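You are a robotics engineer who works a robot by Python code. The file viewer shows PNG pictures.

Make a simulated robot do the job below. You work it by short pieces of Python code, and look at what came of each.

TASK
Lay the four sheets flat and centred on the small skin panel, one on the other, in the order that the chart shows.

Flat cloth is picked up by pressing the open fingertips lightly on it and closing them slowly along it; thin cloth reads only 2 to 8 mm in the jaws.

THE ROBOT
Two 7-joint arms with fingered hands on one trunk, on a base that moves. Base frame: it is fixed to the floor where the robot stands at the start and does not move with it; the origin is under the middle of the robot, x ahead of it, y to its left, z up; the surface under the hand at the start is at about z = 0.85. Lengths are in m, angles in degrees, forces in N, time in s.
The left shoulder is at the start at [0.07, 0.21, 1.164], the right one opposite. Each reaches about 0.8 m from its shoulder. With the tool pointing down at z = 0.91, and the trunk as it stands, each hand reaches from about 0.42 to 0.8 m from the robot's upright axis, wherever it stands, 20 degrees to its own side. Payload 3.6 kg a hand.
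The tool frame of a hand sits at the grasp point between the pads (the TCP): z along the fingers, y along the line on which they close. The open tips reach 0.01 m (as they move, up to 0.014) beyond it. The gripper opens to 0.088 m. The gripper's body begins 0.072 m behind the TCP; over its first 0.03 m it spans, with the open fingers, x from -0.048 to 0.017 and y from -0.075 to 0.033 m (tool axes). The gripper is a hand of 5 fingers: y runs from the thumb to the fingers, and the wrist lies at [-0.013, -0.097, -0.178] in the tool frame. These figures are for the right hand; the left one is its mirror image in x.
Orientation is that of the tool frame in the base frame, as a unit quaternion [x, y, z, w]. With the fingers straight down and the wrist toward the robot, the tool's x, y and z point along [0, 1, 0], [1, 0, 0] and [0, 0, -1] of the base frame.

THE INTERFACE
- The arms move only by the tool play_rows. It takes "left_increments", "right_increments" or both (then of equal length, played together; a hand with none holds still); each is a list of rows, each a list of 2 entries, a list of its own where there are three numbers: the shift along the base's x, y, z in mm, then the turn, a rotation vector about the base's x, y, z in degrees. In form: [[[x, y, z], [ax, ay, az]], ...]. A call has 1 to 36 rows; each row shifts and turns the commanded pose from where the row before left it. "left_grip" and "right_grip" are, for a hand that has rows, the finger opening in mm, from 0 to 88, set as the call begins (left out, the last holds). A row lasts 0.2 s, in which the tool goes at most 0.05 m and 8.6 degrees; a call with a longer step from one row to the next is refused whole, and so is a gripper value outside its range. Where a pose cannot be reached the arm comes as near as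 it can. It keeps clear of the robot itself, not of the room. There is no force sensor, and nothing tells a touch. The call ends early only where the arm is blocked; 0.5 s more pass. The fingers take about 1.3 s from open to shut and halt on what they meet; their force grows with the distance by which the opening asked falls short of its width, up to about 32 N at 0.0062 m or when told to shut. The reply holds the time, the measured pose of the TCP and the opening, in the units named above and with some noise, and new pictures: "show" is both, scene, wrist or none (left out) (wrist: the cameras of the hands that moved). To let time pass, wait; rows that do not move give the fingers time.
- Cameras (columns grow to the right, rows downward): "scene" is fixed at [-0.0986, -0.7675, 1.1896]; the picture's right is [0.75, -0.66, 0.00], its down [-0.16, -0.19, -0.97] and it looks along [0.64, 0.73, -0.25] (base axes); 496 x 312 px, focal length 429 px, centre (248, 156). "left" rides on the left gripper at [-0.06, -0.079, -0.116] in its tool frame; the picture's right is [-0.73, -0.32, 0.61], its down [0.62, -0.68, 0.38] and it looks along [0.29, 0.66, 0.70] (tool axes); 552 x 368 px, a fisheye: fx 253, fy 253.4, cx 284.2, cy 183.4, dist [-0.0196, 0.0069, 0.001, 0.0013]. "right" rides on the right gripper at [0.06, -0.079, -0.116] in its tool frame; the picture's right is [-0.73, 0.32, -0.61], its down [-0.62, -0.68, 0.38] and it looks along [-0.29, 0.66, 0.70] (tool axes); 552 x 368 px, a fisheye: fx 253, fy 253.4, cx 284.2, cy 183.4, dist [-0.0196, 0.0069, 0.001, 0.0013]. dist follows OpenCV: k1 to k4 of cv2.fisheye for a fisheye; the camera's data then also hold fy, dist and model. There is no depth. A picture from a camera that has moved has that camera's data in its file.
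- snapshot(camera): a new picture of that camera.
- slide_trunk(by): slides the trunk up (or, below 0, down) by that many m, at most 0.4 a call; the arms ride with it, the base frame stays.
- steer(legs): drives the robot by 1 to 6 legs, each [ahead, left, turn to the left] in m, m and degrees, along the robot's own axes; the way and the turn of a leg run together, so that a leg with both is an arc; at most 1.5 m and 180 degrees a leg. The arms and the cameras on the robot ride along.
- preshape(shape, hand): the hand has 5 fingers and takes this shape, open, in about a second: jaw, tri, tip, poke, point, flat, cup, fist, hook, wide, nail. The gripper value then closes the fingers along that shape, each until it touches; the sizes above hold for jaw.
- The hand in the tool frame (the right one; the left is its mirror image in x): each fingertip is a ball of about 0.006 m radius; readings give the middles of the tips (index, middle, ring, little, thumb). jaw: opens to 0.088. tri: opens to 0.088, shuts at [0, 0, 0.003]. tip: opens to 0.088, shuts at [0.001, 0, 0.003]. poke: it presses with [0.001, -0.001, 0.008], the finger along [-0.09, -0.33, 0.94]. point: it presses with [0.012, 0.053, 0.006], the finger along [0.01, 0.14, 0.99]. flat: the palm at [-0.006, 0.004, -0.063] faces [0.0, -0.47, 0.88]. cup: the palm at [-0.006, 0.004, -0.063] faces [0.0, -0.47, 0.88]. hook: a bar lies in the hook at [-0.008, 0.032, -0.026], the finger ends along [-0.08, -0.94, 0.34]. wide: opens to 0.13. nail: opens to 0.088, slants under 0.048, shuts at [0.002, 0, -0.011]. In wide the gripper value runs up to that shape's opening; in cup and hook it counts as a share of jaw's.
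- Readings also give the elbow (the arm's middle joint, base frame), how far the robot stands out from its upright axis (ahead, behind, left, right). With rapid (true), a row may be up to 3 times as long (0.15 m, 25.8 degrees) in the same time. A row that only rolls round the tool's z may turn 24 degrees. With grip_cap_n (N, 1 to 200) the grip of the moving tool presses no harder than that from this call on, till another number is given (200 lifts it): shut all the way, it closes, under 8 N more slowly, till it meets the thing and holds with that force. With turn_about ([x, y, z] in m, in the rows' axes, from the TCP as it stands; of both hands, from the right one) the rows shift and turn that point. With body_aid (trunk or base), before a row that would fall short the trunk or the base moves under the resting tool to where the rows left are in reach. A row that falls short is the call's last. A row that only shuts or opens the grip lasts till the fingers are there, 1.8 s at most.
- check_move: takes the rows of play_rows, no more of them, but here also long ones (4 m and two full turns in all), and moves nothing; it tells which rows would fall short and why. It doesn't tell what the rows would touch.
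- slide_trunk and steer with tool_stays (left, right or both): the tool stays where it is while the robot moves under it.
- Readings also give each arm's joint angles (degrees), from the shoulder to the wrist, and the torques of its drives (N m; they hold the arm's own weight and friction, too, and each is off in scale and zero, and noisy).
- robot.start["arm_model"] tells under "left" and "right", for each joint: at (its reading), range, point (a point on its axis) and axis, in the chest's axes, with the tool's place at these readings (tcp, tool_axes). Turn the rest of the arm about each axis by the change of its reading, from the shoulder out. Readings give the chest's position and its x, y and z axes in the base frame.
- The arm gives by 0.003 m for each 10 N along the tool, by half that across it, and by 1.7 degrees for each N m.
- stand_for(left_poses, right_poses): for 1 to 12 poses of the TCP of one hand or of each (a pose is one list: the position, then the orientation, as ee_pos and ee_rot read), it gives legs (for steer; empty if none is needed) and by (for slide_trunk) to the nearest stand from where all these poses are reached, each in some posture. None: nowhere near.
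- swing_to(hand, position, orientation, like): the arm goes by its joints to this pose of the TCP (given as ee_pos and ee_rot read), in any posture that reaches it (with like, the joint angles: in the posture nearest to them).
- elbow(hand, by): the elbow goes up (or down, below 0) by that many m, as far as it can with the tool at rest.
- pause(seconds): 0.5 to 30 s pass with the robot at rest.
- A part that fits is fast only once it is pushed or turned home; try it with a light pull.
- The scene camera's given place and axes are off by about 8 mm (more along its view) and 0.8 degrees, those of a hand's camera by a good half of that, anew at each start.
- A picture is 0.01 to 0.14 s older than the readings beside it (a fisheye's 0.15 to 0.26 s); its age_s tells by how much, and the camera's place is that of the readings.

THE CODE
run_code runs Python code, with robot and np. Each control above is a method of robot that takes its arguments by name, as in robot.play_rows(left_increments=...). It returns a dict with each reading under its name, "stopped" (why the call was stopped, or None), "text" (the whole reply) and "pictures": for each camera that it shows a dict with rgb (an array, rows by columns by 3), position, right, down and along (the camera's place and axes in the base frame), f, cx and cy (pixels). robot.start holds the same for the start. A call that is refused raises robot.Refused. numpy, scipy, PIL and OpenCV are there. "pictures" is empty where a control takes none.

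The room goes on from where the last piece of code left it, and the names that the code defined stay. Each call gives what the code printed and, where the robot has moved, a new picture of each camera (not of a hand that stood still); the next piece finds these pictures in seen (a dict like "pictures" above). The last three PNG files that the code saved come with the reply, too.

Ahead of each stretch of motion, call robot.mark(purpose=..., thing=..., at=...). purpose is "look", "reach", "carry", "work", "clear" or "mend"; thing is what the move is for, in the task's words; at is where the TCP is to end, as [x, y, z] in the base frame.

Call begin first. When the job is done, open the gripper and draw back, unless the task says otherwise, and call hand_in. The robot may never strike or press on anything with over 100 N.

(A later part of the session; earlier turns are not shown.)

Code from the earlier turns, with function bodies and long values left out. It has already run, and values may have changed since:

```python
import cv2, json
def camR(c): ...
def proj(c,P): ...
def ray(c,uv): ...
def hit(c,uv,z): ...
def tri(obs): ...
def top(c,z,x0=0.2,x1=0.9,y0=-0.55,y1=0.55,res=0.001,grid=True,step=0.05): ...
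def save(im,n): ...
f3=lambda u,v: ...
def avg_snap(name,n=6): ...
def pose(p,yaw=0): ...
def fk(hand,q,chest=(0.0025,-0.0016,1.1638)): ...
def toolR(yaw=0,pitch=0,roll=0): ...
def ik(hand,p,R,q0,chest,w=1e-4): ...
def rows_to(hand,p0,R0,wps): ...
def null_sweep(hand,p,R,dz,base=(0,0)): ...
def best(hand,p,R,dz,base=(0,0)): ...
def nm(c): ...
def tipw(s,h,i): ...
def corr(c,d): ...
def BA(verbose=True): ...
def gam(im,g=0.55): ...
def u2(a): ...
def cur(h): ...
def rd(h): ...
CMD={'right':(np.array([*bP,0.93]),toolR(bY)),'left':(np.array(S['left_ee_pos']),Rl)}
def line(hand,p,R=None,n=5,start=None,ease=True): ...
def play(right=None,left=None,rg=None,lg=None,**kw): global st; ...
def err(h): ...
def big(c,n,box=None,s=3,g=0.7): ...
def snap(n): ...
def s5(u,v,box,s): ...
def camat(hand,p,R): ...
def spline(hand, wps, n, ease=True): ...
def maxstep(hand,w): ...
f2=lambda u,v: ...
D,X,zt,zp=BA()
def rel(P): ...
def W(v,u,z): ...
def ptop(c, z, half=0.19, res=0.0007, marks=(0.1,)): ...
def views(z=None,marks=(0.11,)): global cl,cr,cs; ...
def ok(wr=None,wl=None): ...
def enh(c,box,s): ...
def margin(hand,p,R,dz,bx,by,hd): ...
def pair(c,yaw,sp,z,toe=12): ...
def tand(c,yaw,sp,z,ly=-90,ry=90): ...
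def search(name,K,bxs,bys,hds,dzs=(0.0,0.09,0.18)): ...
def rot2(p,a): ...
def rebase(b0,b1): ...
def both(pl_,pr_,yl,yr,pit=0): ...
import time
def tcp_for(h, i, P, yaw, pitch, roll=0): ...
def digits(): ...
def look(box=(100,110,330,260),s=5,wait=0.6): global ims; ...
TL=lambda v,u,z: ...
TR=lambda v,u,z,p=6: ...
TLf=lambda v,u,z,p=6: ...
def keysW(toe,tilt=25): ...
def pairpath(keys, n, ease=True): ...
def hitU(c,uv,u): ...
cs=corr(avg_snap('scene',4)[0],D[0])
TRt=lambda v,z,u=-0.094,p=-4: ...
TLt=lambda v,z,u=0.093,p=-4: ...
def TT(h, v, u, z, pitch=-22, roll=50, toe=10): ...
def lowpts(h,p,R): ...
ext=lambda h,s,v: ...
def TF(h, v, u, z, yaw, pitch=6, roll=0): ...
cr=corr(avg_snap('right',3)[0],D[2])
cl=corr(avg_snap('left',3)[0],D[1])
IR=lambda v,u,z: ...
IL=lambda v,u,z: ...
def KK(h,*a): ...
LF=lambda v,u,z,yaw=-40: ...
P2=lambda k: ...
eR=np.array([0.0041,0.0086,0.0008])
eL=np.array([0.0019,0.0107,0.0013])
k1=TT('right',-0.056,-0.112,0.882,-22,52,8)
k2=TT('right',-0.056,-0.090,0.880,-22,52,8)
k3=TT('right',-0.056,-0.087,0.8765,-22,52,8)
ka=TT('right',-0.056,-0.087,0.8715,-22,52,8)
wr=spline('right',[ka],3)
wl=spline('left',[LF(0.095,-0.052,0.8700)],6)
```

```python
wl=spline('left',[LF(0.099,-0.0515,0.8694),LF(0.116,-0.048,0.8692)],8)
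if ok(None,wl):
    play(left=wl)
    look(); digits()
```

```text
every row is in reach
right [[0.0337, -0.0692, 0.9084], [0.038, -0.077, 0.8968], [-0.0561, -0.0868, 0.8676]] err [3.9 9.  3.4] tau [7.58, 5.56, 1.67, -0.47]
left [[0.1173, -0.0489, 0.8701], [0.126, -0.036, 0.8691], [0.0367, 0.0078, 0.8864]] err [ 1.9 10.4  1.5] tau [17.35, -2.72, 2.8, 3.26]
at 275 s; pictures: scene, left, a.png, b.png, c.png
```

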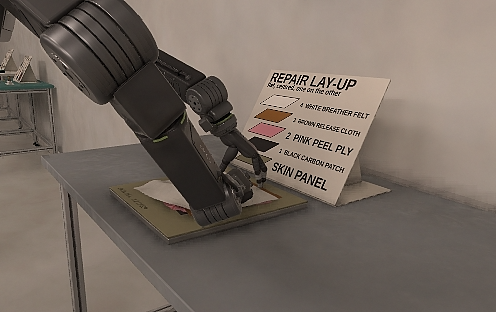

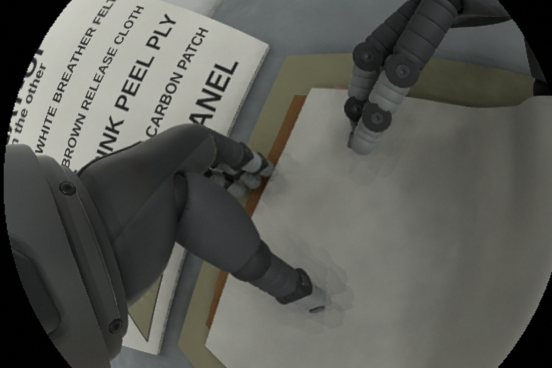

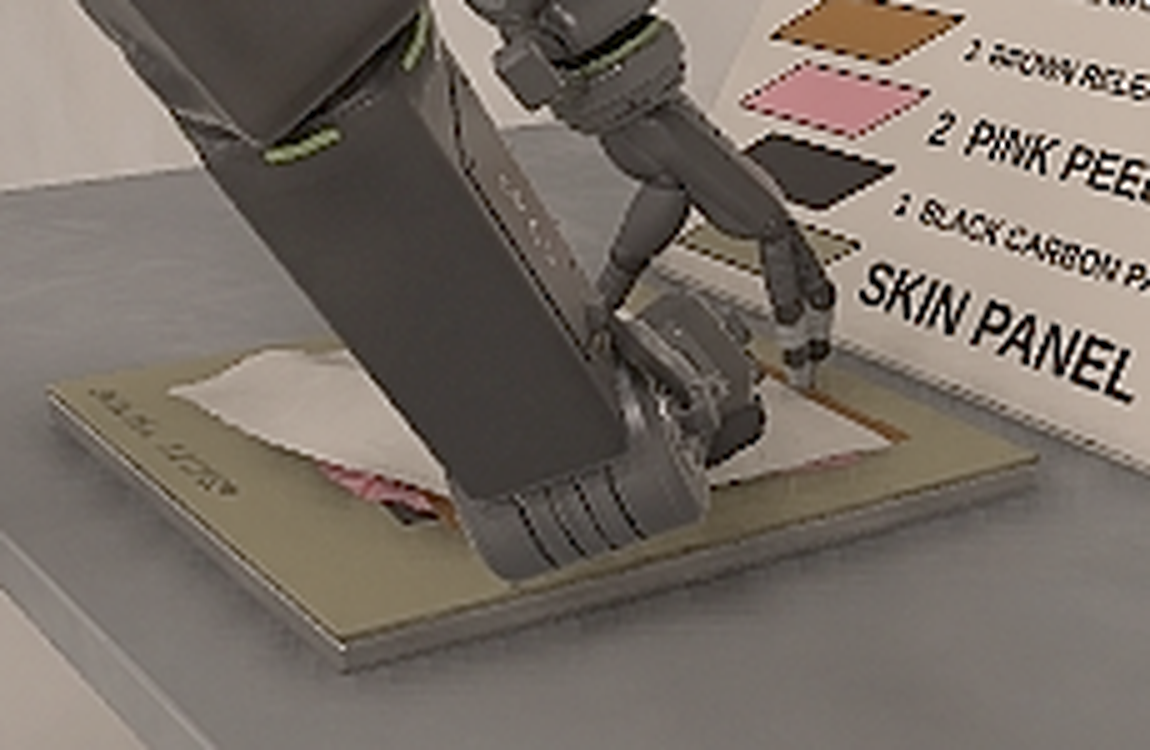

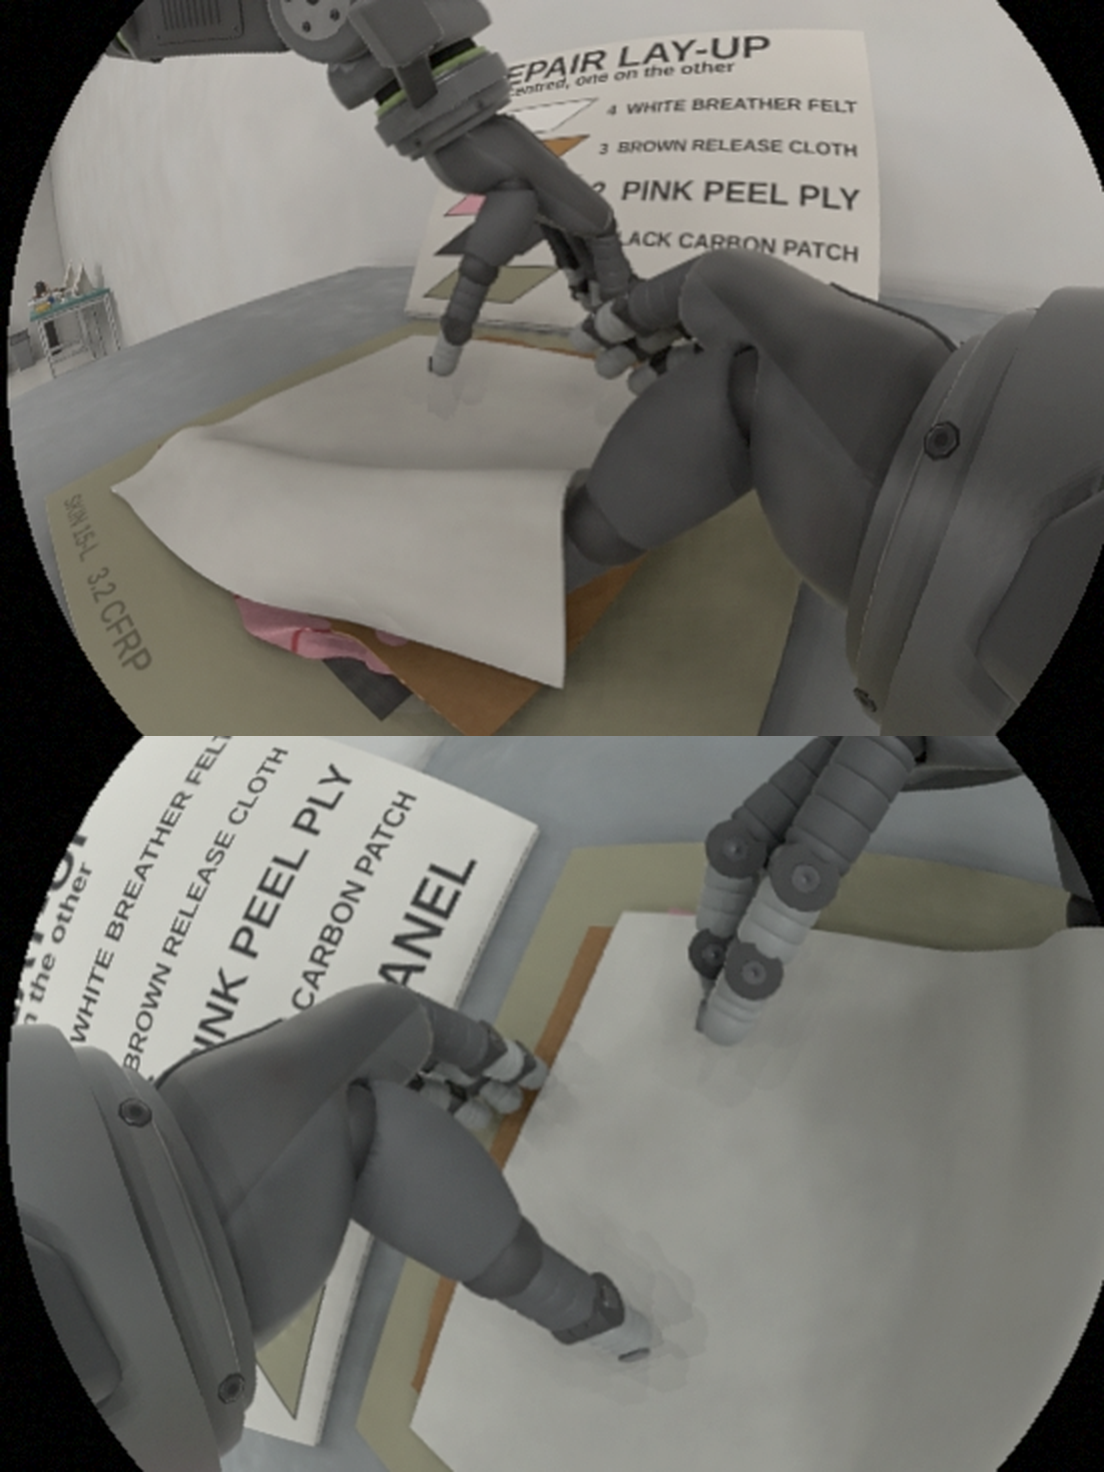

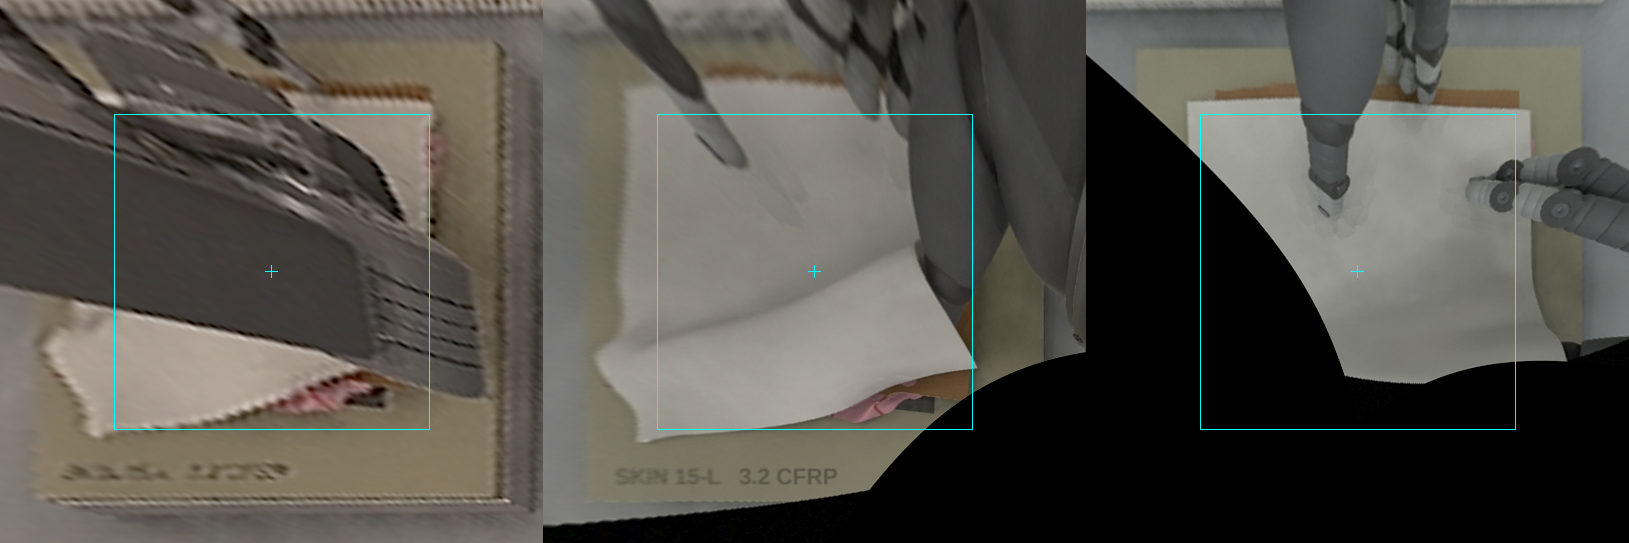

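```python
wl=spline('left',[LF(0.116,-0.048,0.875),LF(0.108,-0.048,0.880),LF(0.072,-0.048,0.880),LF(0.064,-0.048,0.875),LF(0.064,-0.048,0.8692)],12)
if ok(None,wl):
    robot.mark(purpose='mend',thing='white breather felt',at=[float(x) for x in LF(0.098,-0.046,0.8692)[0]])
    play(left=wl)
    digits()
    wl=spline('left',[LF(0.088,-0.046,0.8692)],8)
    play(left=wl)
    look(); digits()
```

```text
every row is in reach
right [[0.0335, -0.0693, 0.9079], [0.0378, -0.0771, 0.8964], [-0.0564, -0.0857, 0.8677]] err [3.7 8.8 2.8] tau [7.76, 4.5, 2.28, -0.18]
left [[0.063, -0.0474, 0.8712], [0.0707, -0.0358, 0.8708], [-0.0175, 0.0093, 0.8875]] err [-0.2 12.2  2.6] tau [15.45, -1.92, 2.67, 3.82]
right [[0.0345, -0.0683, 0.9077], [0.0389, -0.0761, 0.8961], [-0.0553, -0.0846, 0.8673]] err [4.9 9.7 2.5] tau [7.99, 5.21, 2.53, 0.45]
left [[0.0888, -0.047, 0.8705], [0.0972, -0.035, 0.87], [0.0082, 0.0096, 0.8868]] err [ 1.3 10.3  1.9] tau [16.45, -3.25, 2.73, 3.24]
at 281 s; pictures: scene, left, a.png, b.png, c.png
```

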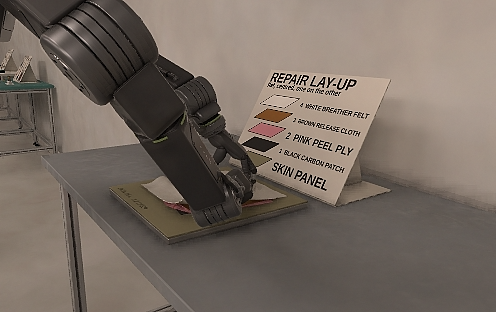

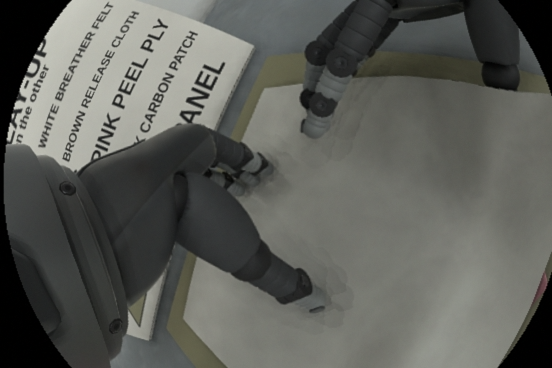

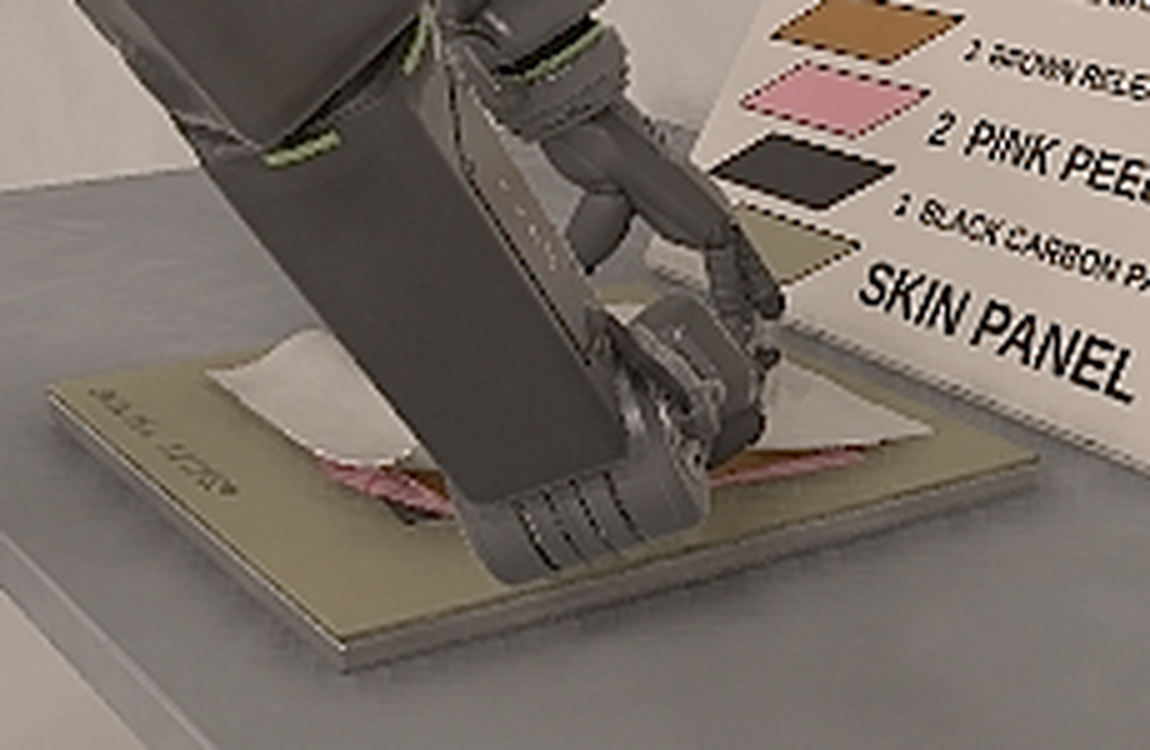

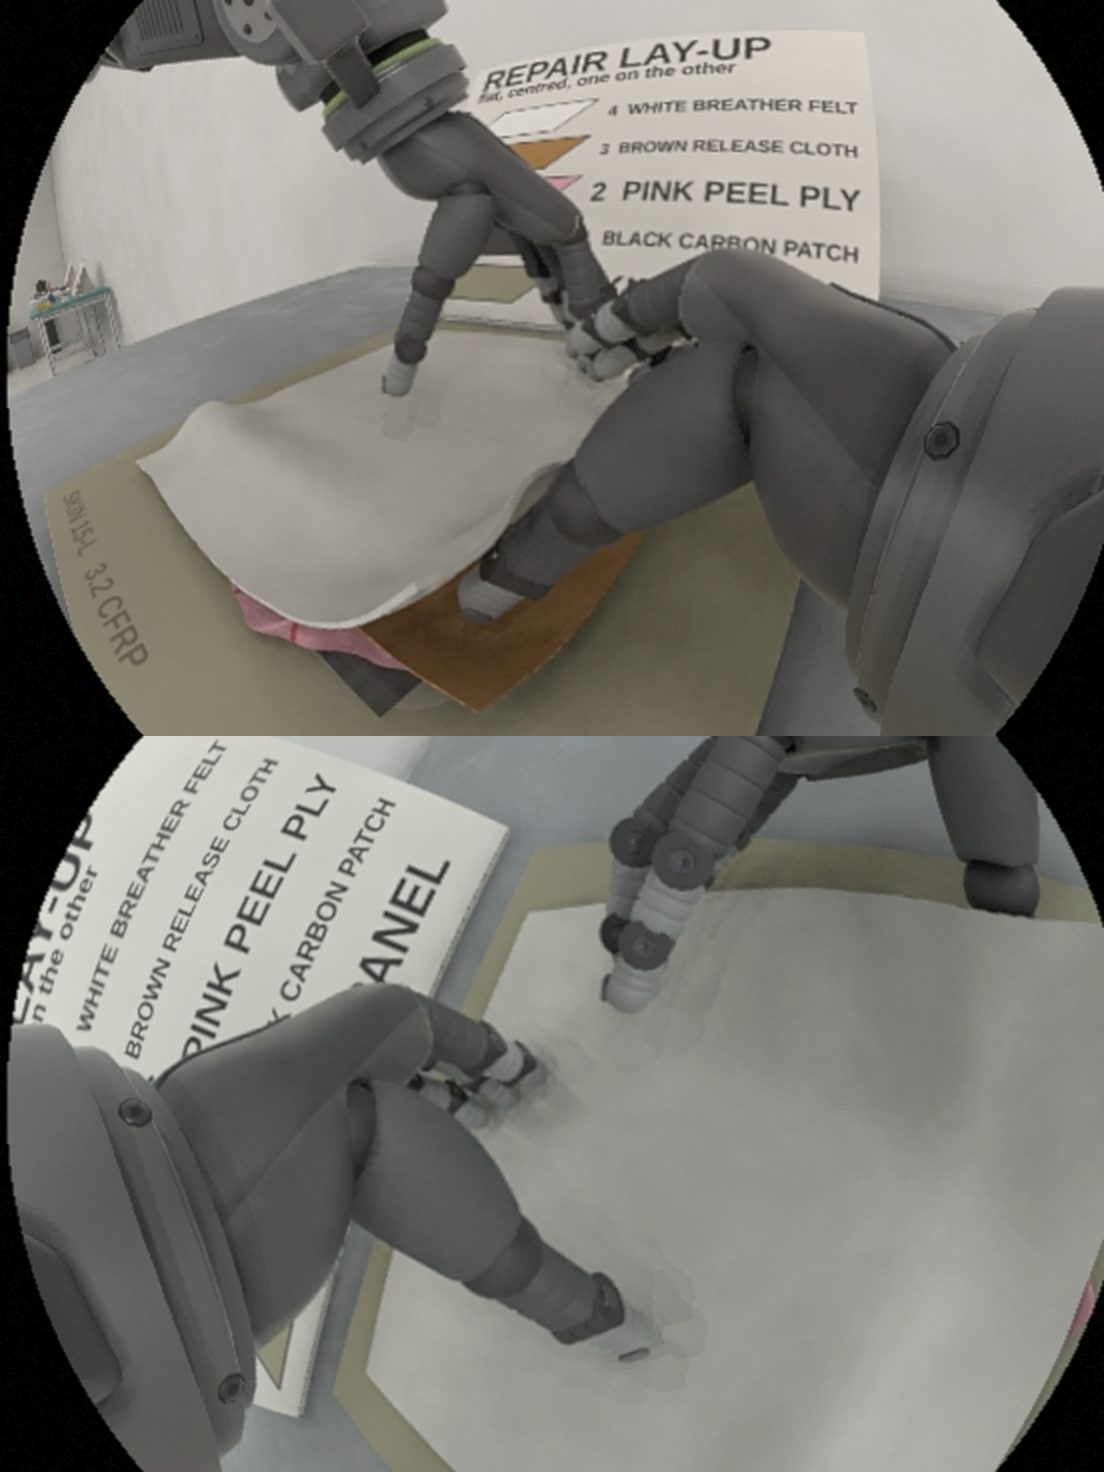

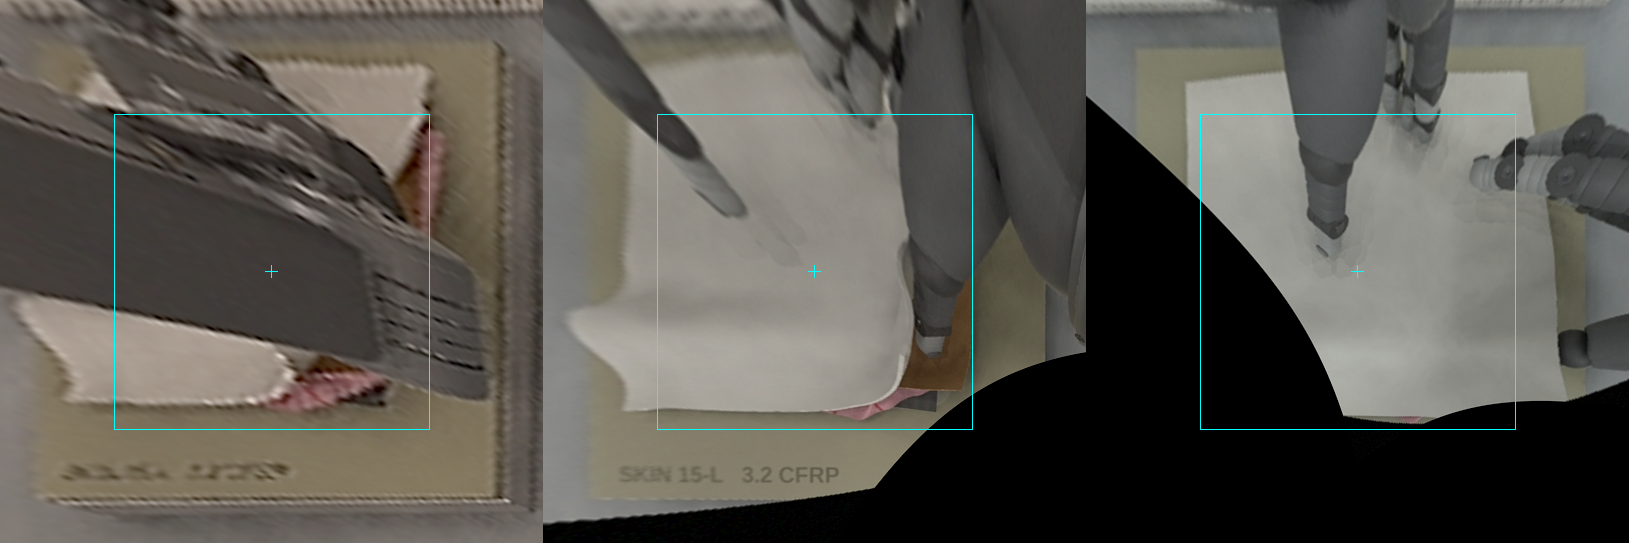

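```python
ks=[TT('right',-0.056,-0.087,0.8775,-22,52,8),TT('right',-0.056,-0.095,0.8790,-22,52,8),TT('right',-0.057,-0.135,0.8800,-22,52,8),TT('right',-0.058,-0.160,0.895,-22,50,8)]
wr=spline('right',ks,12)
if ok(wr,None):
    robot.mark(purpose='clear',thing='white breather felt',at=[float(x) for x in ks[-1][0]])
    play(right=wr)
    look(wait=1.2); digits()
```

```text
every row is in reach
right [[0.0305, -0.1443, 0.9288], [0.0348, -0.1525, 0.9175], [-0.059, -0.1617, 0.8875]] err [ 2.5  7.1 -0. ] tau [9.95, 4.58, 3.62, 0.4]
left [[0.0887, -0.0475, 0.871], [0.0969, -0.0348, 0.8691], [0.0081, 0.0091, 0.8869]] err [1.2 9.8 2.2] tau [15.69, -2.31, 2.27, 3.54]
at 285 s; pictures: scene, right, a.png, b.png, c.png
```

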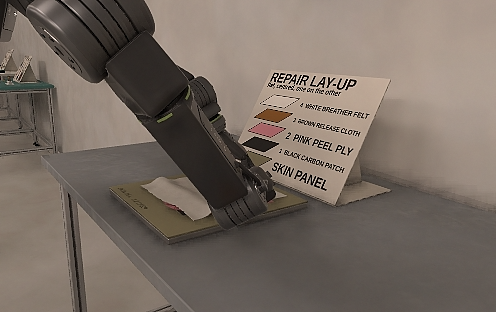

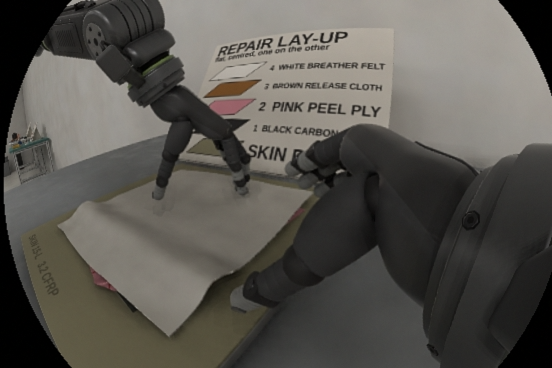

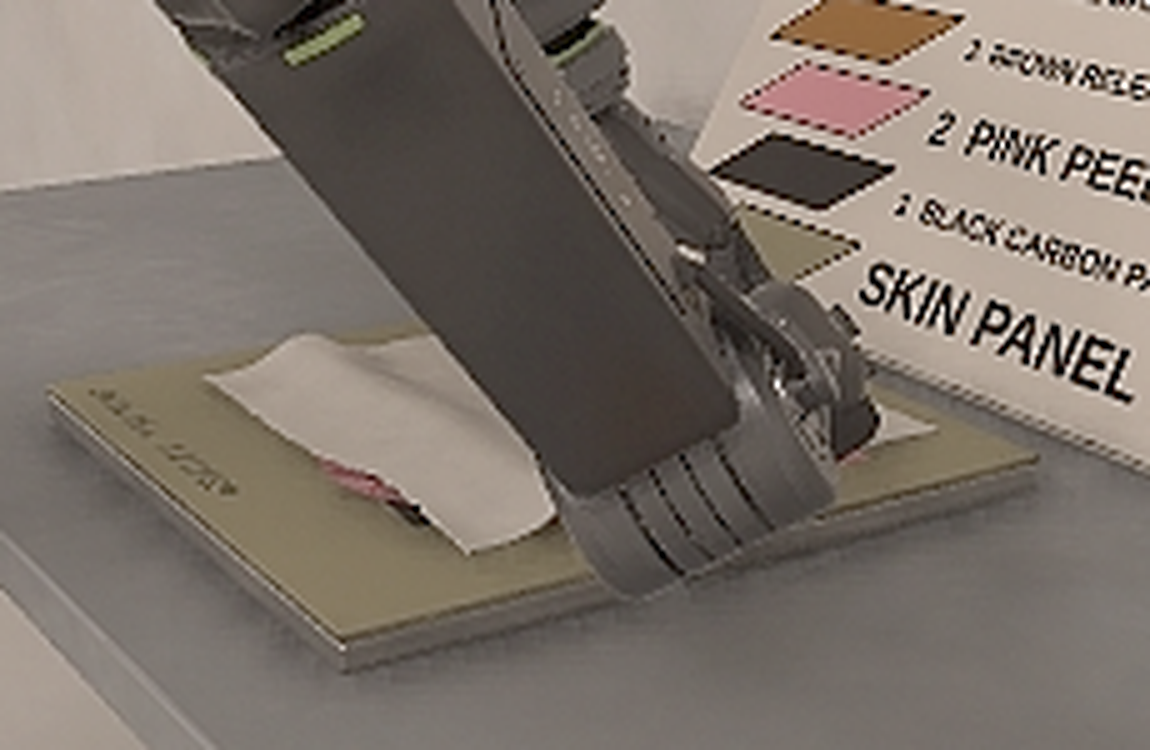

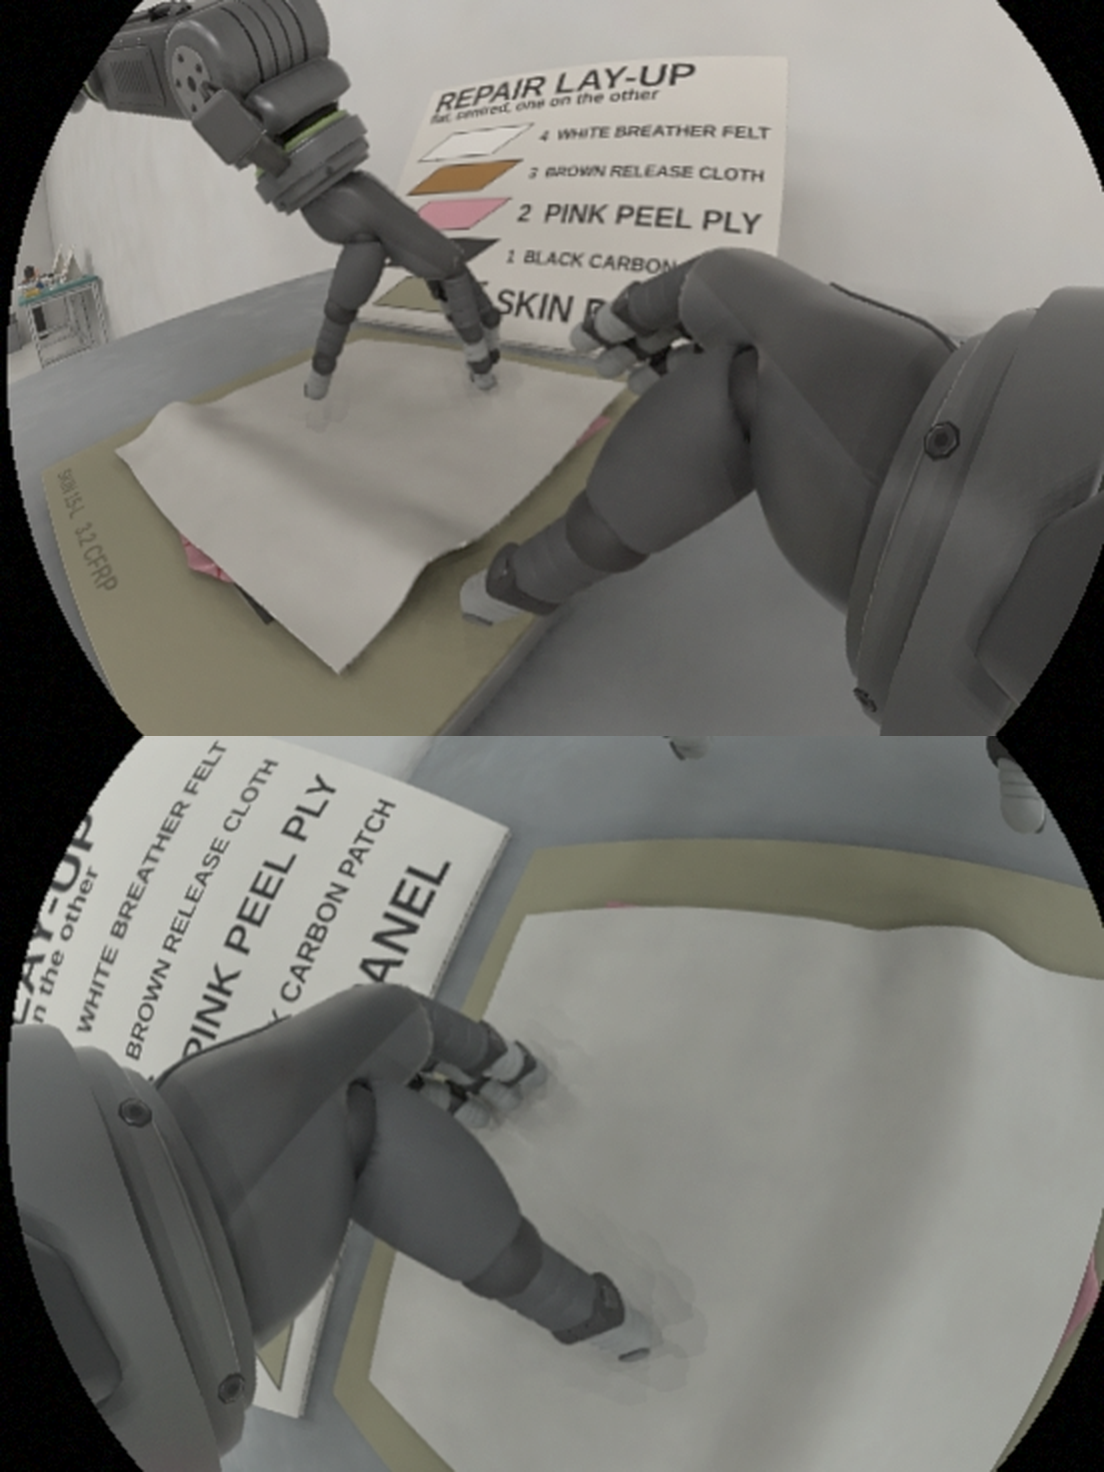

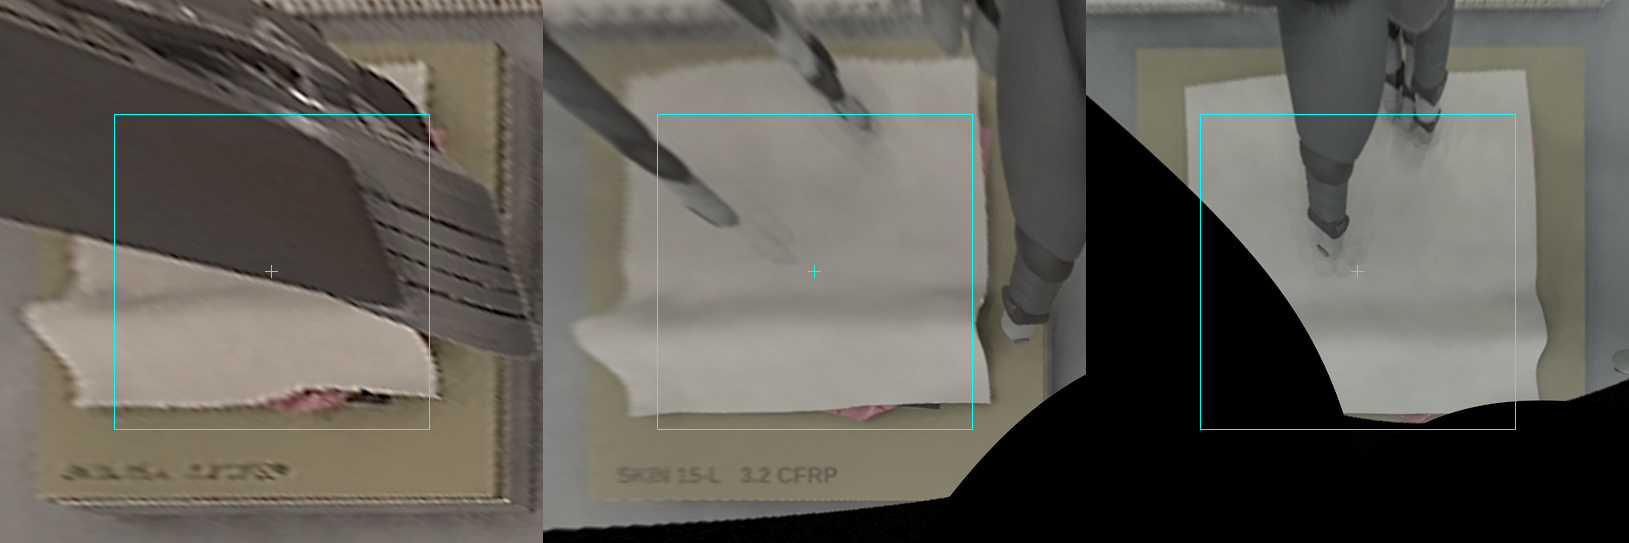

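```python
B=(100,110,330,260)
for name,obs in {'ridgeL':[(cs,s5(303,334,B,5)),(cr,np.array([89,200.5]))],
                 'ridgeR':[(cr,np.array([216,281.5])),(cl,np.array([492,97.]))],
                 'NL':[(cs,s5(205,378,B,5)),(cr,np.array([58,226.]))],
                 'NR':[(cs,s5(468,553,B,5)),(cr,np.array([169,336.]))],
                 'FR':[(cs,s5(935,432,B,5)),(cl,np.array([262.5,89.5]))]}.items():
    P,e=tri(obs); print(name,rel(P).round(4),e)
print('FL',rel(hit(cl,np.array([184.5,322]),0.868)).round(4))
print('ridgeL U',rel(hitU(cr,np.array([89,200.5]),0.117)).round(4),'ridgeR U',rel(hitU(cr,np.array([216,281.5]),-0.122)).round(4))
ca,_=avg_snap('right'); ca=corr(ca,D[2])
save(enh(ca,(30,150,330,350),4),'a.png')
```

```text
ridgeL [-0.0373  0.1514  0.8712] [array([0.1, 0.6]), array([-0.4, -0.9])]
ridgeR [-0.046  -0.1248  0.8784] [array([-2.1,  1.2]), array([-2.2, -2. ])]
NL [-0.1016  0.1123  0.8713] [array([0.2, 0.7]), array([-0.6, -1.2])]
NR [-0.0929 -0.1267  0.8704] [array([-0.,  0.]), array([ 0., -0.])]
FR [ 0.1382 -0.1156  0.8677] [array([-0.,  0.]), array([-0., -0.])]
FL [0.125  0.1186 0.868 ]
ridgeL U [-0.0454  0.117   0.8812] ridgeR U [-0.0416 -0.122   0.8747]
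at 287 s; pictures: a.png
```

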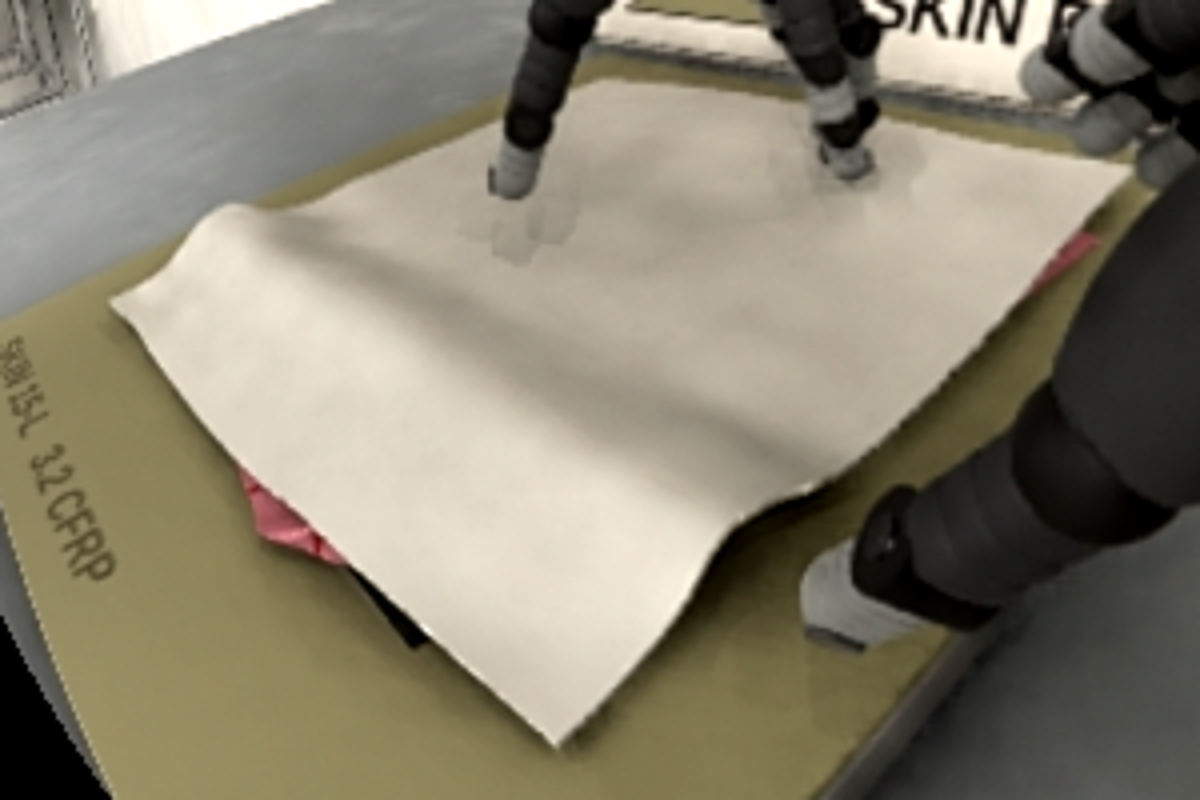

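```python
import os,glob
names=[k for k,v in list(globals().items()) if isinstance(v,dict) and 'rgb' in v]
print(names)
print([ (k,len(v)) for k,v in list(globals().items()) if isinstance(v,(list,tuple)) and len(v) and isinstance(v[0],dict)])
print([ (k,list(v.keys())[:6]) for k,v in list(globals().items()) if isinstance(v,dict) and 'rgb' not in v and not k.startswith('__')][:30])
print([(f,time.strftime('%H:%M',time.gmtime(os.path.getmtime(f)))) for f in sorted(glob.glob('*.png'),key=os.path.getmtime)])
```

```text
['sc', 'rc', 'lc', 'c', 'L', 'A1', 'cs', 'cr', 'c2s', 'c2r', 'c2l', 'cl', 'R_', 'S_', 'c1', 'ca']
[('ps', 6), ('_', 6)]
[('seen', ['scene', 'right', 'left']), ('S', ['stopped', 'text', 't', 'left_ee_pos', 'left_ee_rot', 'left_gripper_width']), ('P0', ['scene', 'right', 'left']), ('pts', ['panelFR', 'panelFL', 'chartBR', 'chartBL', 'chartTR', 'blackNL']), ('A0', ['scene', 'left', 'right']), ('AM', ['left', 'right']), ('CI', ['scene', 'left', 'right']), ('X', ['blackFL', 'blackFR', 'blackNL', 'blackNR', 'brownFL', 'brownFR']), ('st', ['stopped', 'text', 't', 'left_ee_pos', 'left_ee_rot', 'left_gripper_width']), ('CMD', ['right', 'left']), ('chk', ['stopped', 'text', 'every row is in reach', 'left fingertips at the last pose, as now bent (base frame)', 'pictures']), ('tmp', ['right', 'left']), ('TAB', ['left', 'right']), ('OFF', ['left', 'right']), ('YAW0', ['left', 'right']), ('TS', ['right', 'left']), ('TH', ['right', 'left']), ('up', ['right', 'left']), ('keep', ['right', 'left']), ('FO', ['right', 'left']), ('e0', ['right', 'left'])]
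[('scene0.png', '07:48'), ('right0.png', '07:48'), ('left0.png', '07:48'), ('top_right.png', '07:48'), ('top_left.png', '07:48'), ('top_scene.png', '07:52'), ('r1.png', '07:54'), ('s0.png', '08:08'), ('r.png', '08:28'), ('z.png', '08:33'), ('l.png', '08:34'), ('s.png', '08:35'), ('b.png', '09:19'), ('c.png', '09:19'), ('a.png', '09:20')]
at 287 s; pictures: none, as the robot has not moved
```

```python
ims_=[]
for k in ['sc','rc','lc','c','L','A1','c2s','c2r','c2l','R_','S_','c1']:
    cc=globals()[k]
    try:
        im=ptop(cc,0.867,res=0.001,marks=(0.11,)); cv2.putText(im,k,(5,20),cv2.FONT_HERSHEY_SIMPLEX,0.7,(255,0,0),2); ims_.append(im)
    except Exception as e: print(k,e)
while len(ims_)%4: ims_.append(np.zeros_like(ims_[0]))
save(np.vstack([np.hstack(ims_[i:i+4]) for i in range(0,len(ims_),4)]),'a.png')
```

```text
at 287 s; pictures: a.png
```

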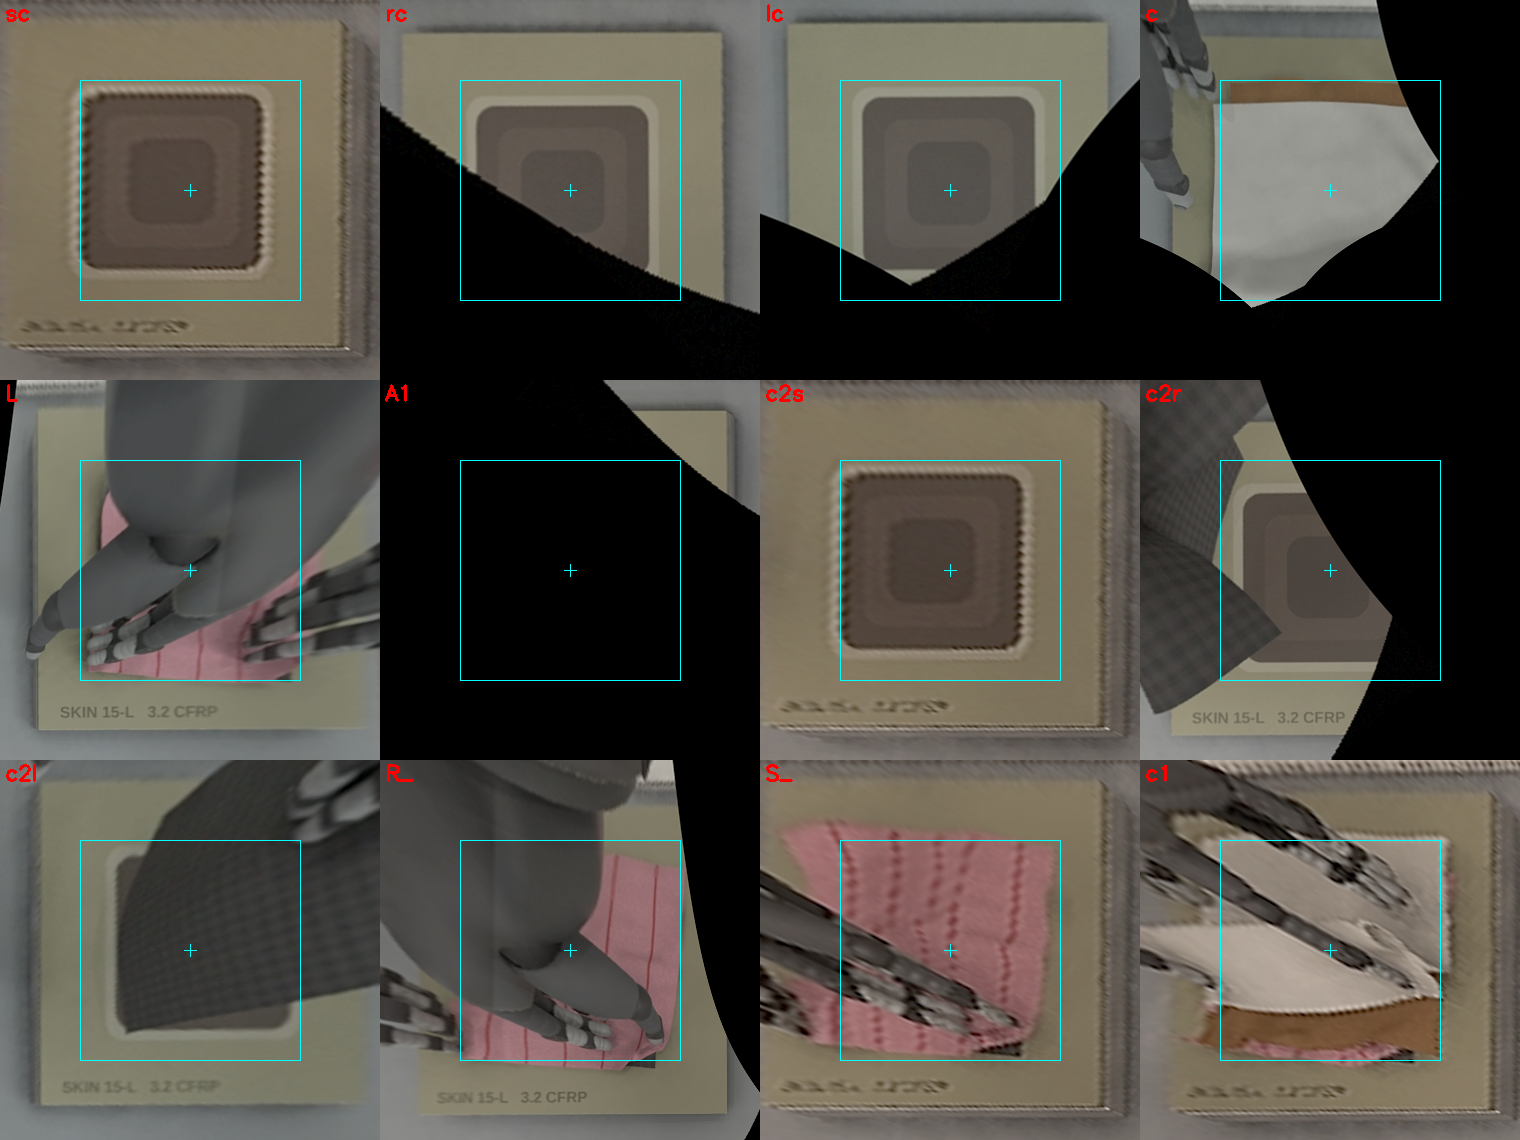

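View /

```text
2.1G	/
644K	/bin
4.0K	/bin/[
4.0K	/bin/arch
4.0K	/bin/awk
4.0K	/bin/b2sum
4.0K	/bin/base32
4.0K	/bin/base64
4.0K	/bin/basename
4.0K	/bin/basenc
4.0K	/bin/bash
4.0K	/bin/bashbug
4.0K	/bin/cat
4.0K	/bin/chcon
4.0K	/bin/chgrp
4.0K	/bin/chmod
4.0K	/bin/chown
4.0K	/bin/chroot
4.0K	/bin/cksum
4.0K	/bin/cmp
4.0K	/bin/comm
4.0K	/bin/convert
4.0K	/bin/coreutils
4.0K	/bin/cp
4.0K	/bin/csplit
4.0K	/bin/cut
4.0K	/bin/date
4.0K	/bin/dd
4.0K	/bin/df
4.0K	/bin/diff
4.0K	/bin/diff3
4.0K	/bin/dir
4.0K	/bin/dircolors
4.0K	/bin/dirname
4.0K	/bin/du
4.0K	/bin/echo
4.0K	/bin/egrep
4.0K	/bin/env
4.0K	/bin/expand
4.0K	/bin/expr
4.0K	/bin/factor
4.0K	/bin/false
4.0K	/bin/fgrep
4.0K	/bin/find
4.0K	/bin/fmt
4.0K	/bin/fold
4.0K	/bin/free
4.0K	/bin/gawk
4.0K	/bin/grep
4.0K	/bin/groups
4.0K	/bin/gunzip
4.0K	/bin/gzexe
4.0K	/bin/gzip
4.0K	/bin/head
4.0K	/bin/hostid
4.0K	/bin/hugetop
4.0K	/bin/id
4.0K	/bin/install
4.0K	/bin/join
4.0K	/bin/kill
4.0K	/bin/less
4.0K	/bin/lesskey
4.0K	/bin/link
4.0K	/bin/ln
4.0K	/bin/logname
4.0K	/bin/ls
4.0K	/bin/md5sum
4.0K	/bin/mkdir
4.0K	/bin/mkfifo
4.0K	/bin/mknod
4.0K	/bin/mktemp
4.0K	/bin/mv
4.0K	/bin/nice
4.0K	/bin/nl
4.0K	/bin/nohup
4.0K	/bin/nproc
4.0K	/bin/numfmt
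4.0K	/bin/od
4.0K	/bin/paste
4.0K	/bin/pathchk
4.0K	/bin/pgrep
4.0K	/bin/pidof
4.0K	/bin/pidwait
4.0K	/bin/pinky
4.0K	/bin/pkill
4.0K	/bin/pmap
4.0K	/bin/pr
4.0K	/bin/printenv
4.0K	/bin/printf
4.0K	/bin/ps
4.0K	/bin/ptx
4.0K	/bin/pwd
4.0K	/bin/pwdx
4.0K	/bin/python
4.0K	/bin/python3
4.0K	/bin/readlink
4.0K	/bin/realpath
4.0K	/bin/rm
4.0K	/bin/rmdir
4.0K	/bin/runcon
4.0K	/bin/sdiff
4.0K	/bin/sed
4.0K	/bin/seq
4.0K	/bin/sh
4.0K	/bin/sha1sum
4.0K	/bin/sha224sum
4.0K	/bin/sha256sum
4.0K	/bin/sha384sum
4.0K	/bin/sha512sum
4.0K	/bin/shred
4.0K	/bin/shuf
4.0K	/bin/slabtop
4.0K	/bin/sleep
4.0K	/bin/sort
4.0K	/bin/split
4.0K	/bin/stat
4.0K	/bin/stdbuf
4.0K	/bin/stty
4.0K	/bin/sum
4.0K	/bin/sync
4.0K	/bin/sysctl
4.0K	/bin/tac
4.0K	/bin/tail
4.0K	/bin/tar
4.0K	/bin/tee
4.0K	/bin/test
4.0K	/bin/timeout
4.0K	/bin/tload
4.0K	/bin/top
4.0K	/bin/touch
4.0K	/bin/tr
4.0K	/bin/true
4.0K	/bin/truncate
4.0K	/bin/tsort
4.0K	/bin/tty
4.0K	/bin/uname
4.0K	/bin/uncompress
4.0K	/bin/unexpand
4.0K	/bin/uniq
4.0K	/bin/unlink
4.0K	/bin/uptime
4.0K	/bin/users
4.0K	/bin/vdir
4.0K	/bin/vmstat
4.0K	/bin/w
4.0K	/bin/watch
4.0K	/bin/wc
4.0K	/bin/which
4.0K	/bin/who
4.0K	/bin/whoami
4.0K	/bin/xargs
4.0K	/bin/yes
4.0K	/bin/zcat
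4.0K	/bin/zcmp
4.0K	/bin/zdiff
4.0K	/bin/zegrep
4.0K	/bin/zfgrep
4.0K	/bin/zforce
4.0K	/bin/zgrep
4.0K	/bin/zless
4.0K	/bin/zmore
4.0K	/bin/znew
4.0K	/container_info.json
0	/dev
0	/dev/btrfs-control
0	/dev/console
0	/dev/cpu_dma_latency
0	/dev/fd
0	/dev/full
0	/dev/fuse
0	/dev/hwrng
0	/dev/kmsg
0	/dev/kvm
0	/dev/loop-control
0	/dev/loop0
0	/dev/loop1
0	/dev/loop2
0	/dev/loop3
0	/dev/loop4
0	/dev/loop5
0	/dev/loop6
0	/dev/loop7
0	/dev/net
0	/dev/null
0	/dev/ptmx
0	/dev/pts
0	/dev/random
0	/dev/shm
0	/dev/stderr
0	/dev/stdin
0	/dev/stdout
0	/dev/tty
0	/dev/tty0
0	/dev/tty1
0	/dev/tty10
0	/dev/tty11
0	/dev/tty12
0	/dev/tty13
0	/dev/tty14
0	/dev/tty15
0	/dev/tty16
0	/dev/tty17
0	/dev/tty18
0	/dev/tty19
0	/dev/tty2
0	/dev/tty20
0	/dev/tty21
0	/dev/tty22
0	/dev/tty23
0	/dev/tty24
0	/dev/tty25
0	/dev/tty26
0	/dev/tty27
0	/dev/tty28
0	/dev/tty29
0	/dev/tty3
0	/dev/tty30
0	/dev/tty31
0	/dev/tty32
0	/dev/tty33
0	/dev/tty34
0	/dev/tty35
0	/dev/tty36
0	/dev/tty37
0	/dev/tty38
0	/dev/tty39
0	/dev/tty4
0	/dev/tty40
0	/dev/tty41
0	/dev/tty42
0	/dev/tty43
0	/dev/tty44
0	/dev/tty45
0	/dev/tty46
0	/dev/tty47
0	/dev/tty48
0	/dev/tty49
0	/dev/tty5
0	/dev/tty50
0	/dev/tty51
0	/dev/tty52
0	/dev/tty53
0	/dev/tty54
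0	/dev/tty55
0	/dev/tty56
0	/dev/tty57
0	/dev/tty58
0	/dev/tty59
0	/dev/tty6
0	/dev/tty60
0	/dev/tty61
0	/dev/tty62
0	/dev/tty63
0	/dev/tty7
0	/dev/tty8
0	/dev/tty9
0	/dev/ttyS0
0	/dev/urandom
0	/dev/userfaultfd
0	/dev/vcs
0	/dev/vcs1
0	/dev/vcsa
0	/dev/vcsa1
0	/dev/vcsu
0	/dev/vcsu1
0	/dev/vda
0	/dev/vdb
0	/dev/vga_arbiter
0	/dev/vsock
0	/dev/zero
0	/dev/zram0
524K	/etc
4.0K	/etc/group
4.0K	/etc/hostname
4.0K	/etc/hosts
4.0K	/etc/ld-nix.so.preload
4.0K	/etc/ld.so.preload
4.0K	/etc/nsswitch.conf
4.0K	/etc/passwd
4.0K	/etc/profile.d
4.0K	/etc/protocols
4.0K	/etc/resolv.conf
4.0K	/etc/services
476K	/etc/ssl
12K	/home
4.0K	/home/agent
4.0K	/home/setup
4.0K	/include
44K	/include/gawkapi.h
32K	/lib
4.0K	/lib/bash
4.0K	/lib/gawk
4.0K	/lib/libguard.so
4.0K	/lib/libproc2.la
4.0K	/lib/libproc2.so
4.0K	/lib/libproc2.so.1
4.0K	/lib/libproc2.so.1.0.2
8.0K	/lib64
4.0K	/lib64/ld-linux-x86-64.so.2
28K	/libexec
4.0K	/libexec/awk
4.0K	/libexec/coreutils
4.0K	/libexec/frcode
4.0K	/libexec/less-osc8-open
4.0K	/libexec/lessecho
4.0K	/libexec/rmt
12K	/lost+found
337M	/mnt
337M	/mnt/sandboxing
1.2G	/nix
4.0K	/old_root
136M	/opt
0	/proc
4.0K	/root
4.0K	/sbin
36K	/sbin/free
40K	/sbin/hugetop
32K	/sbin/kill
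56K	/sbin/pgrep
28K	/sbin/pidof
56K	/sbin/pidwait
56K	/sbin/pkill
44K	/sbin/pmap
180K	/sbin/ps
24K	/sbin/pwdx
36K	/sbin/slabtop
36K	/sbin/sysctl
28K	/sbin/tload
172K	/sbin/top
24K	/sbin/uptime
48K	/sbin/vmstat
40K	/sbin/w
56K	/sbin/watch
1.8M	/share
4.0K	/share/awk
1.5M	/share/locale
308K	/share/man
0	/sys
0	/sys/block
0	/sys/bus
0	/sys/class
0	/sys/dev
0	/sys/devices
0	/sys/firmware
0	/sys/fs
0	/sys/kernel
0	/sys/module
0	/sys/power
4.0K	/tmp
24K	/usr
4.0K	/usr/bin
16K	/usr/local
8.0K	/var
4.0K	/var/tmp
440M	/workdir
4.0K	/workdir/pics
440M	/workdir/runs
```

```python
ks=[LF(0.088,-0.046,0.878),LF(0.070,-0.042,0.892),LF(-0.040,-0.012,0.897),LF(-0.059,-0.007,0.885),LF(-0.060,-0.007,0.8683)]
wl=spline('left',ks,18)
print(maxstep if not callable(maxstep) else '')
kd=LF(-0.075,-0.007,0.8683)
okk=ok(None,wl+[P2(kd)])
print(lowpts('left',*P2(kd)))
```

```text
every row is in reach
{'ring': [-0.059, 0.004, 0.876], 'little': [-0.051, 0.014, 0.893], 'index': [-0.075, -0.018, 0.873], 'side': [-0.037, 0.019, 0.906], 'body1': [-0.14, 0.084, 0.968], 'body2': [-0.051, 0.026, 0.951], 'wrist': [-0.166, 0.055, 1.074]}
at 289 s; pictures: scene
```

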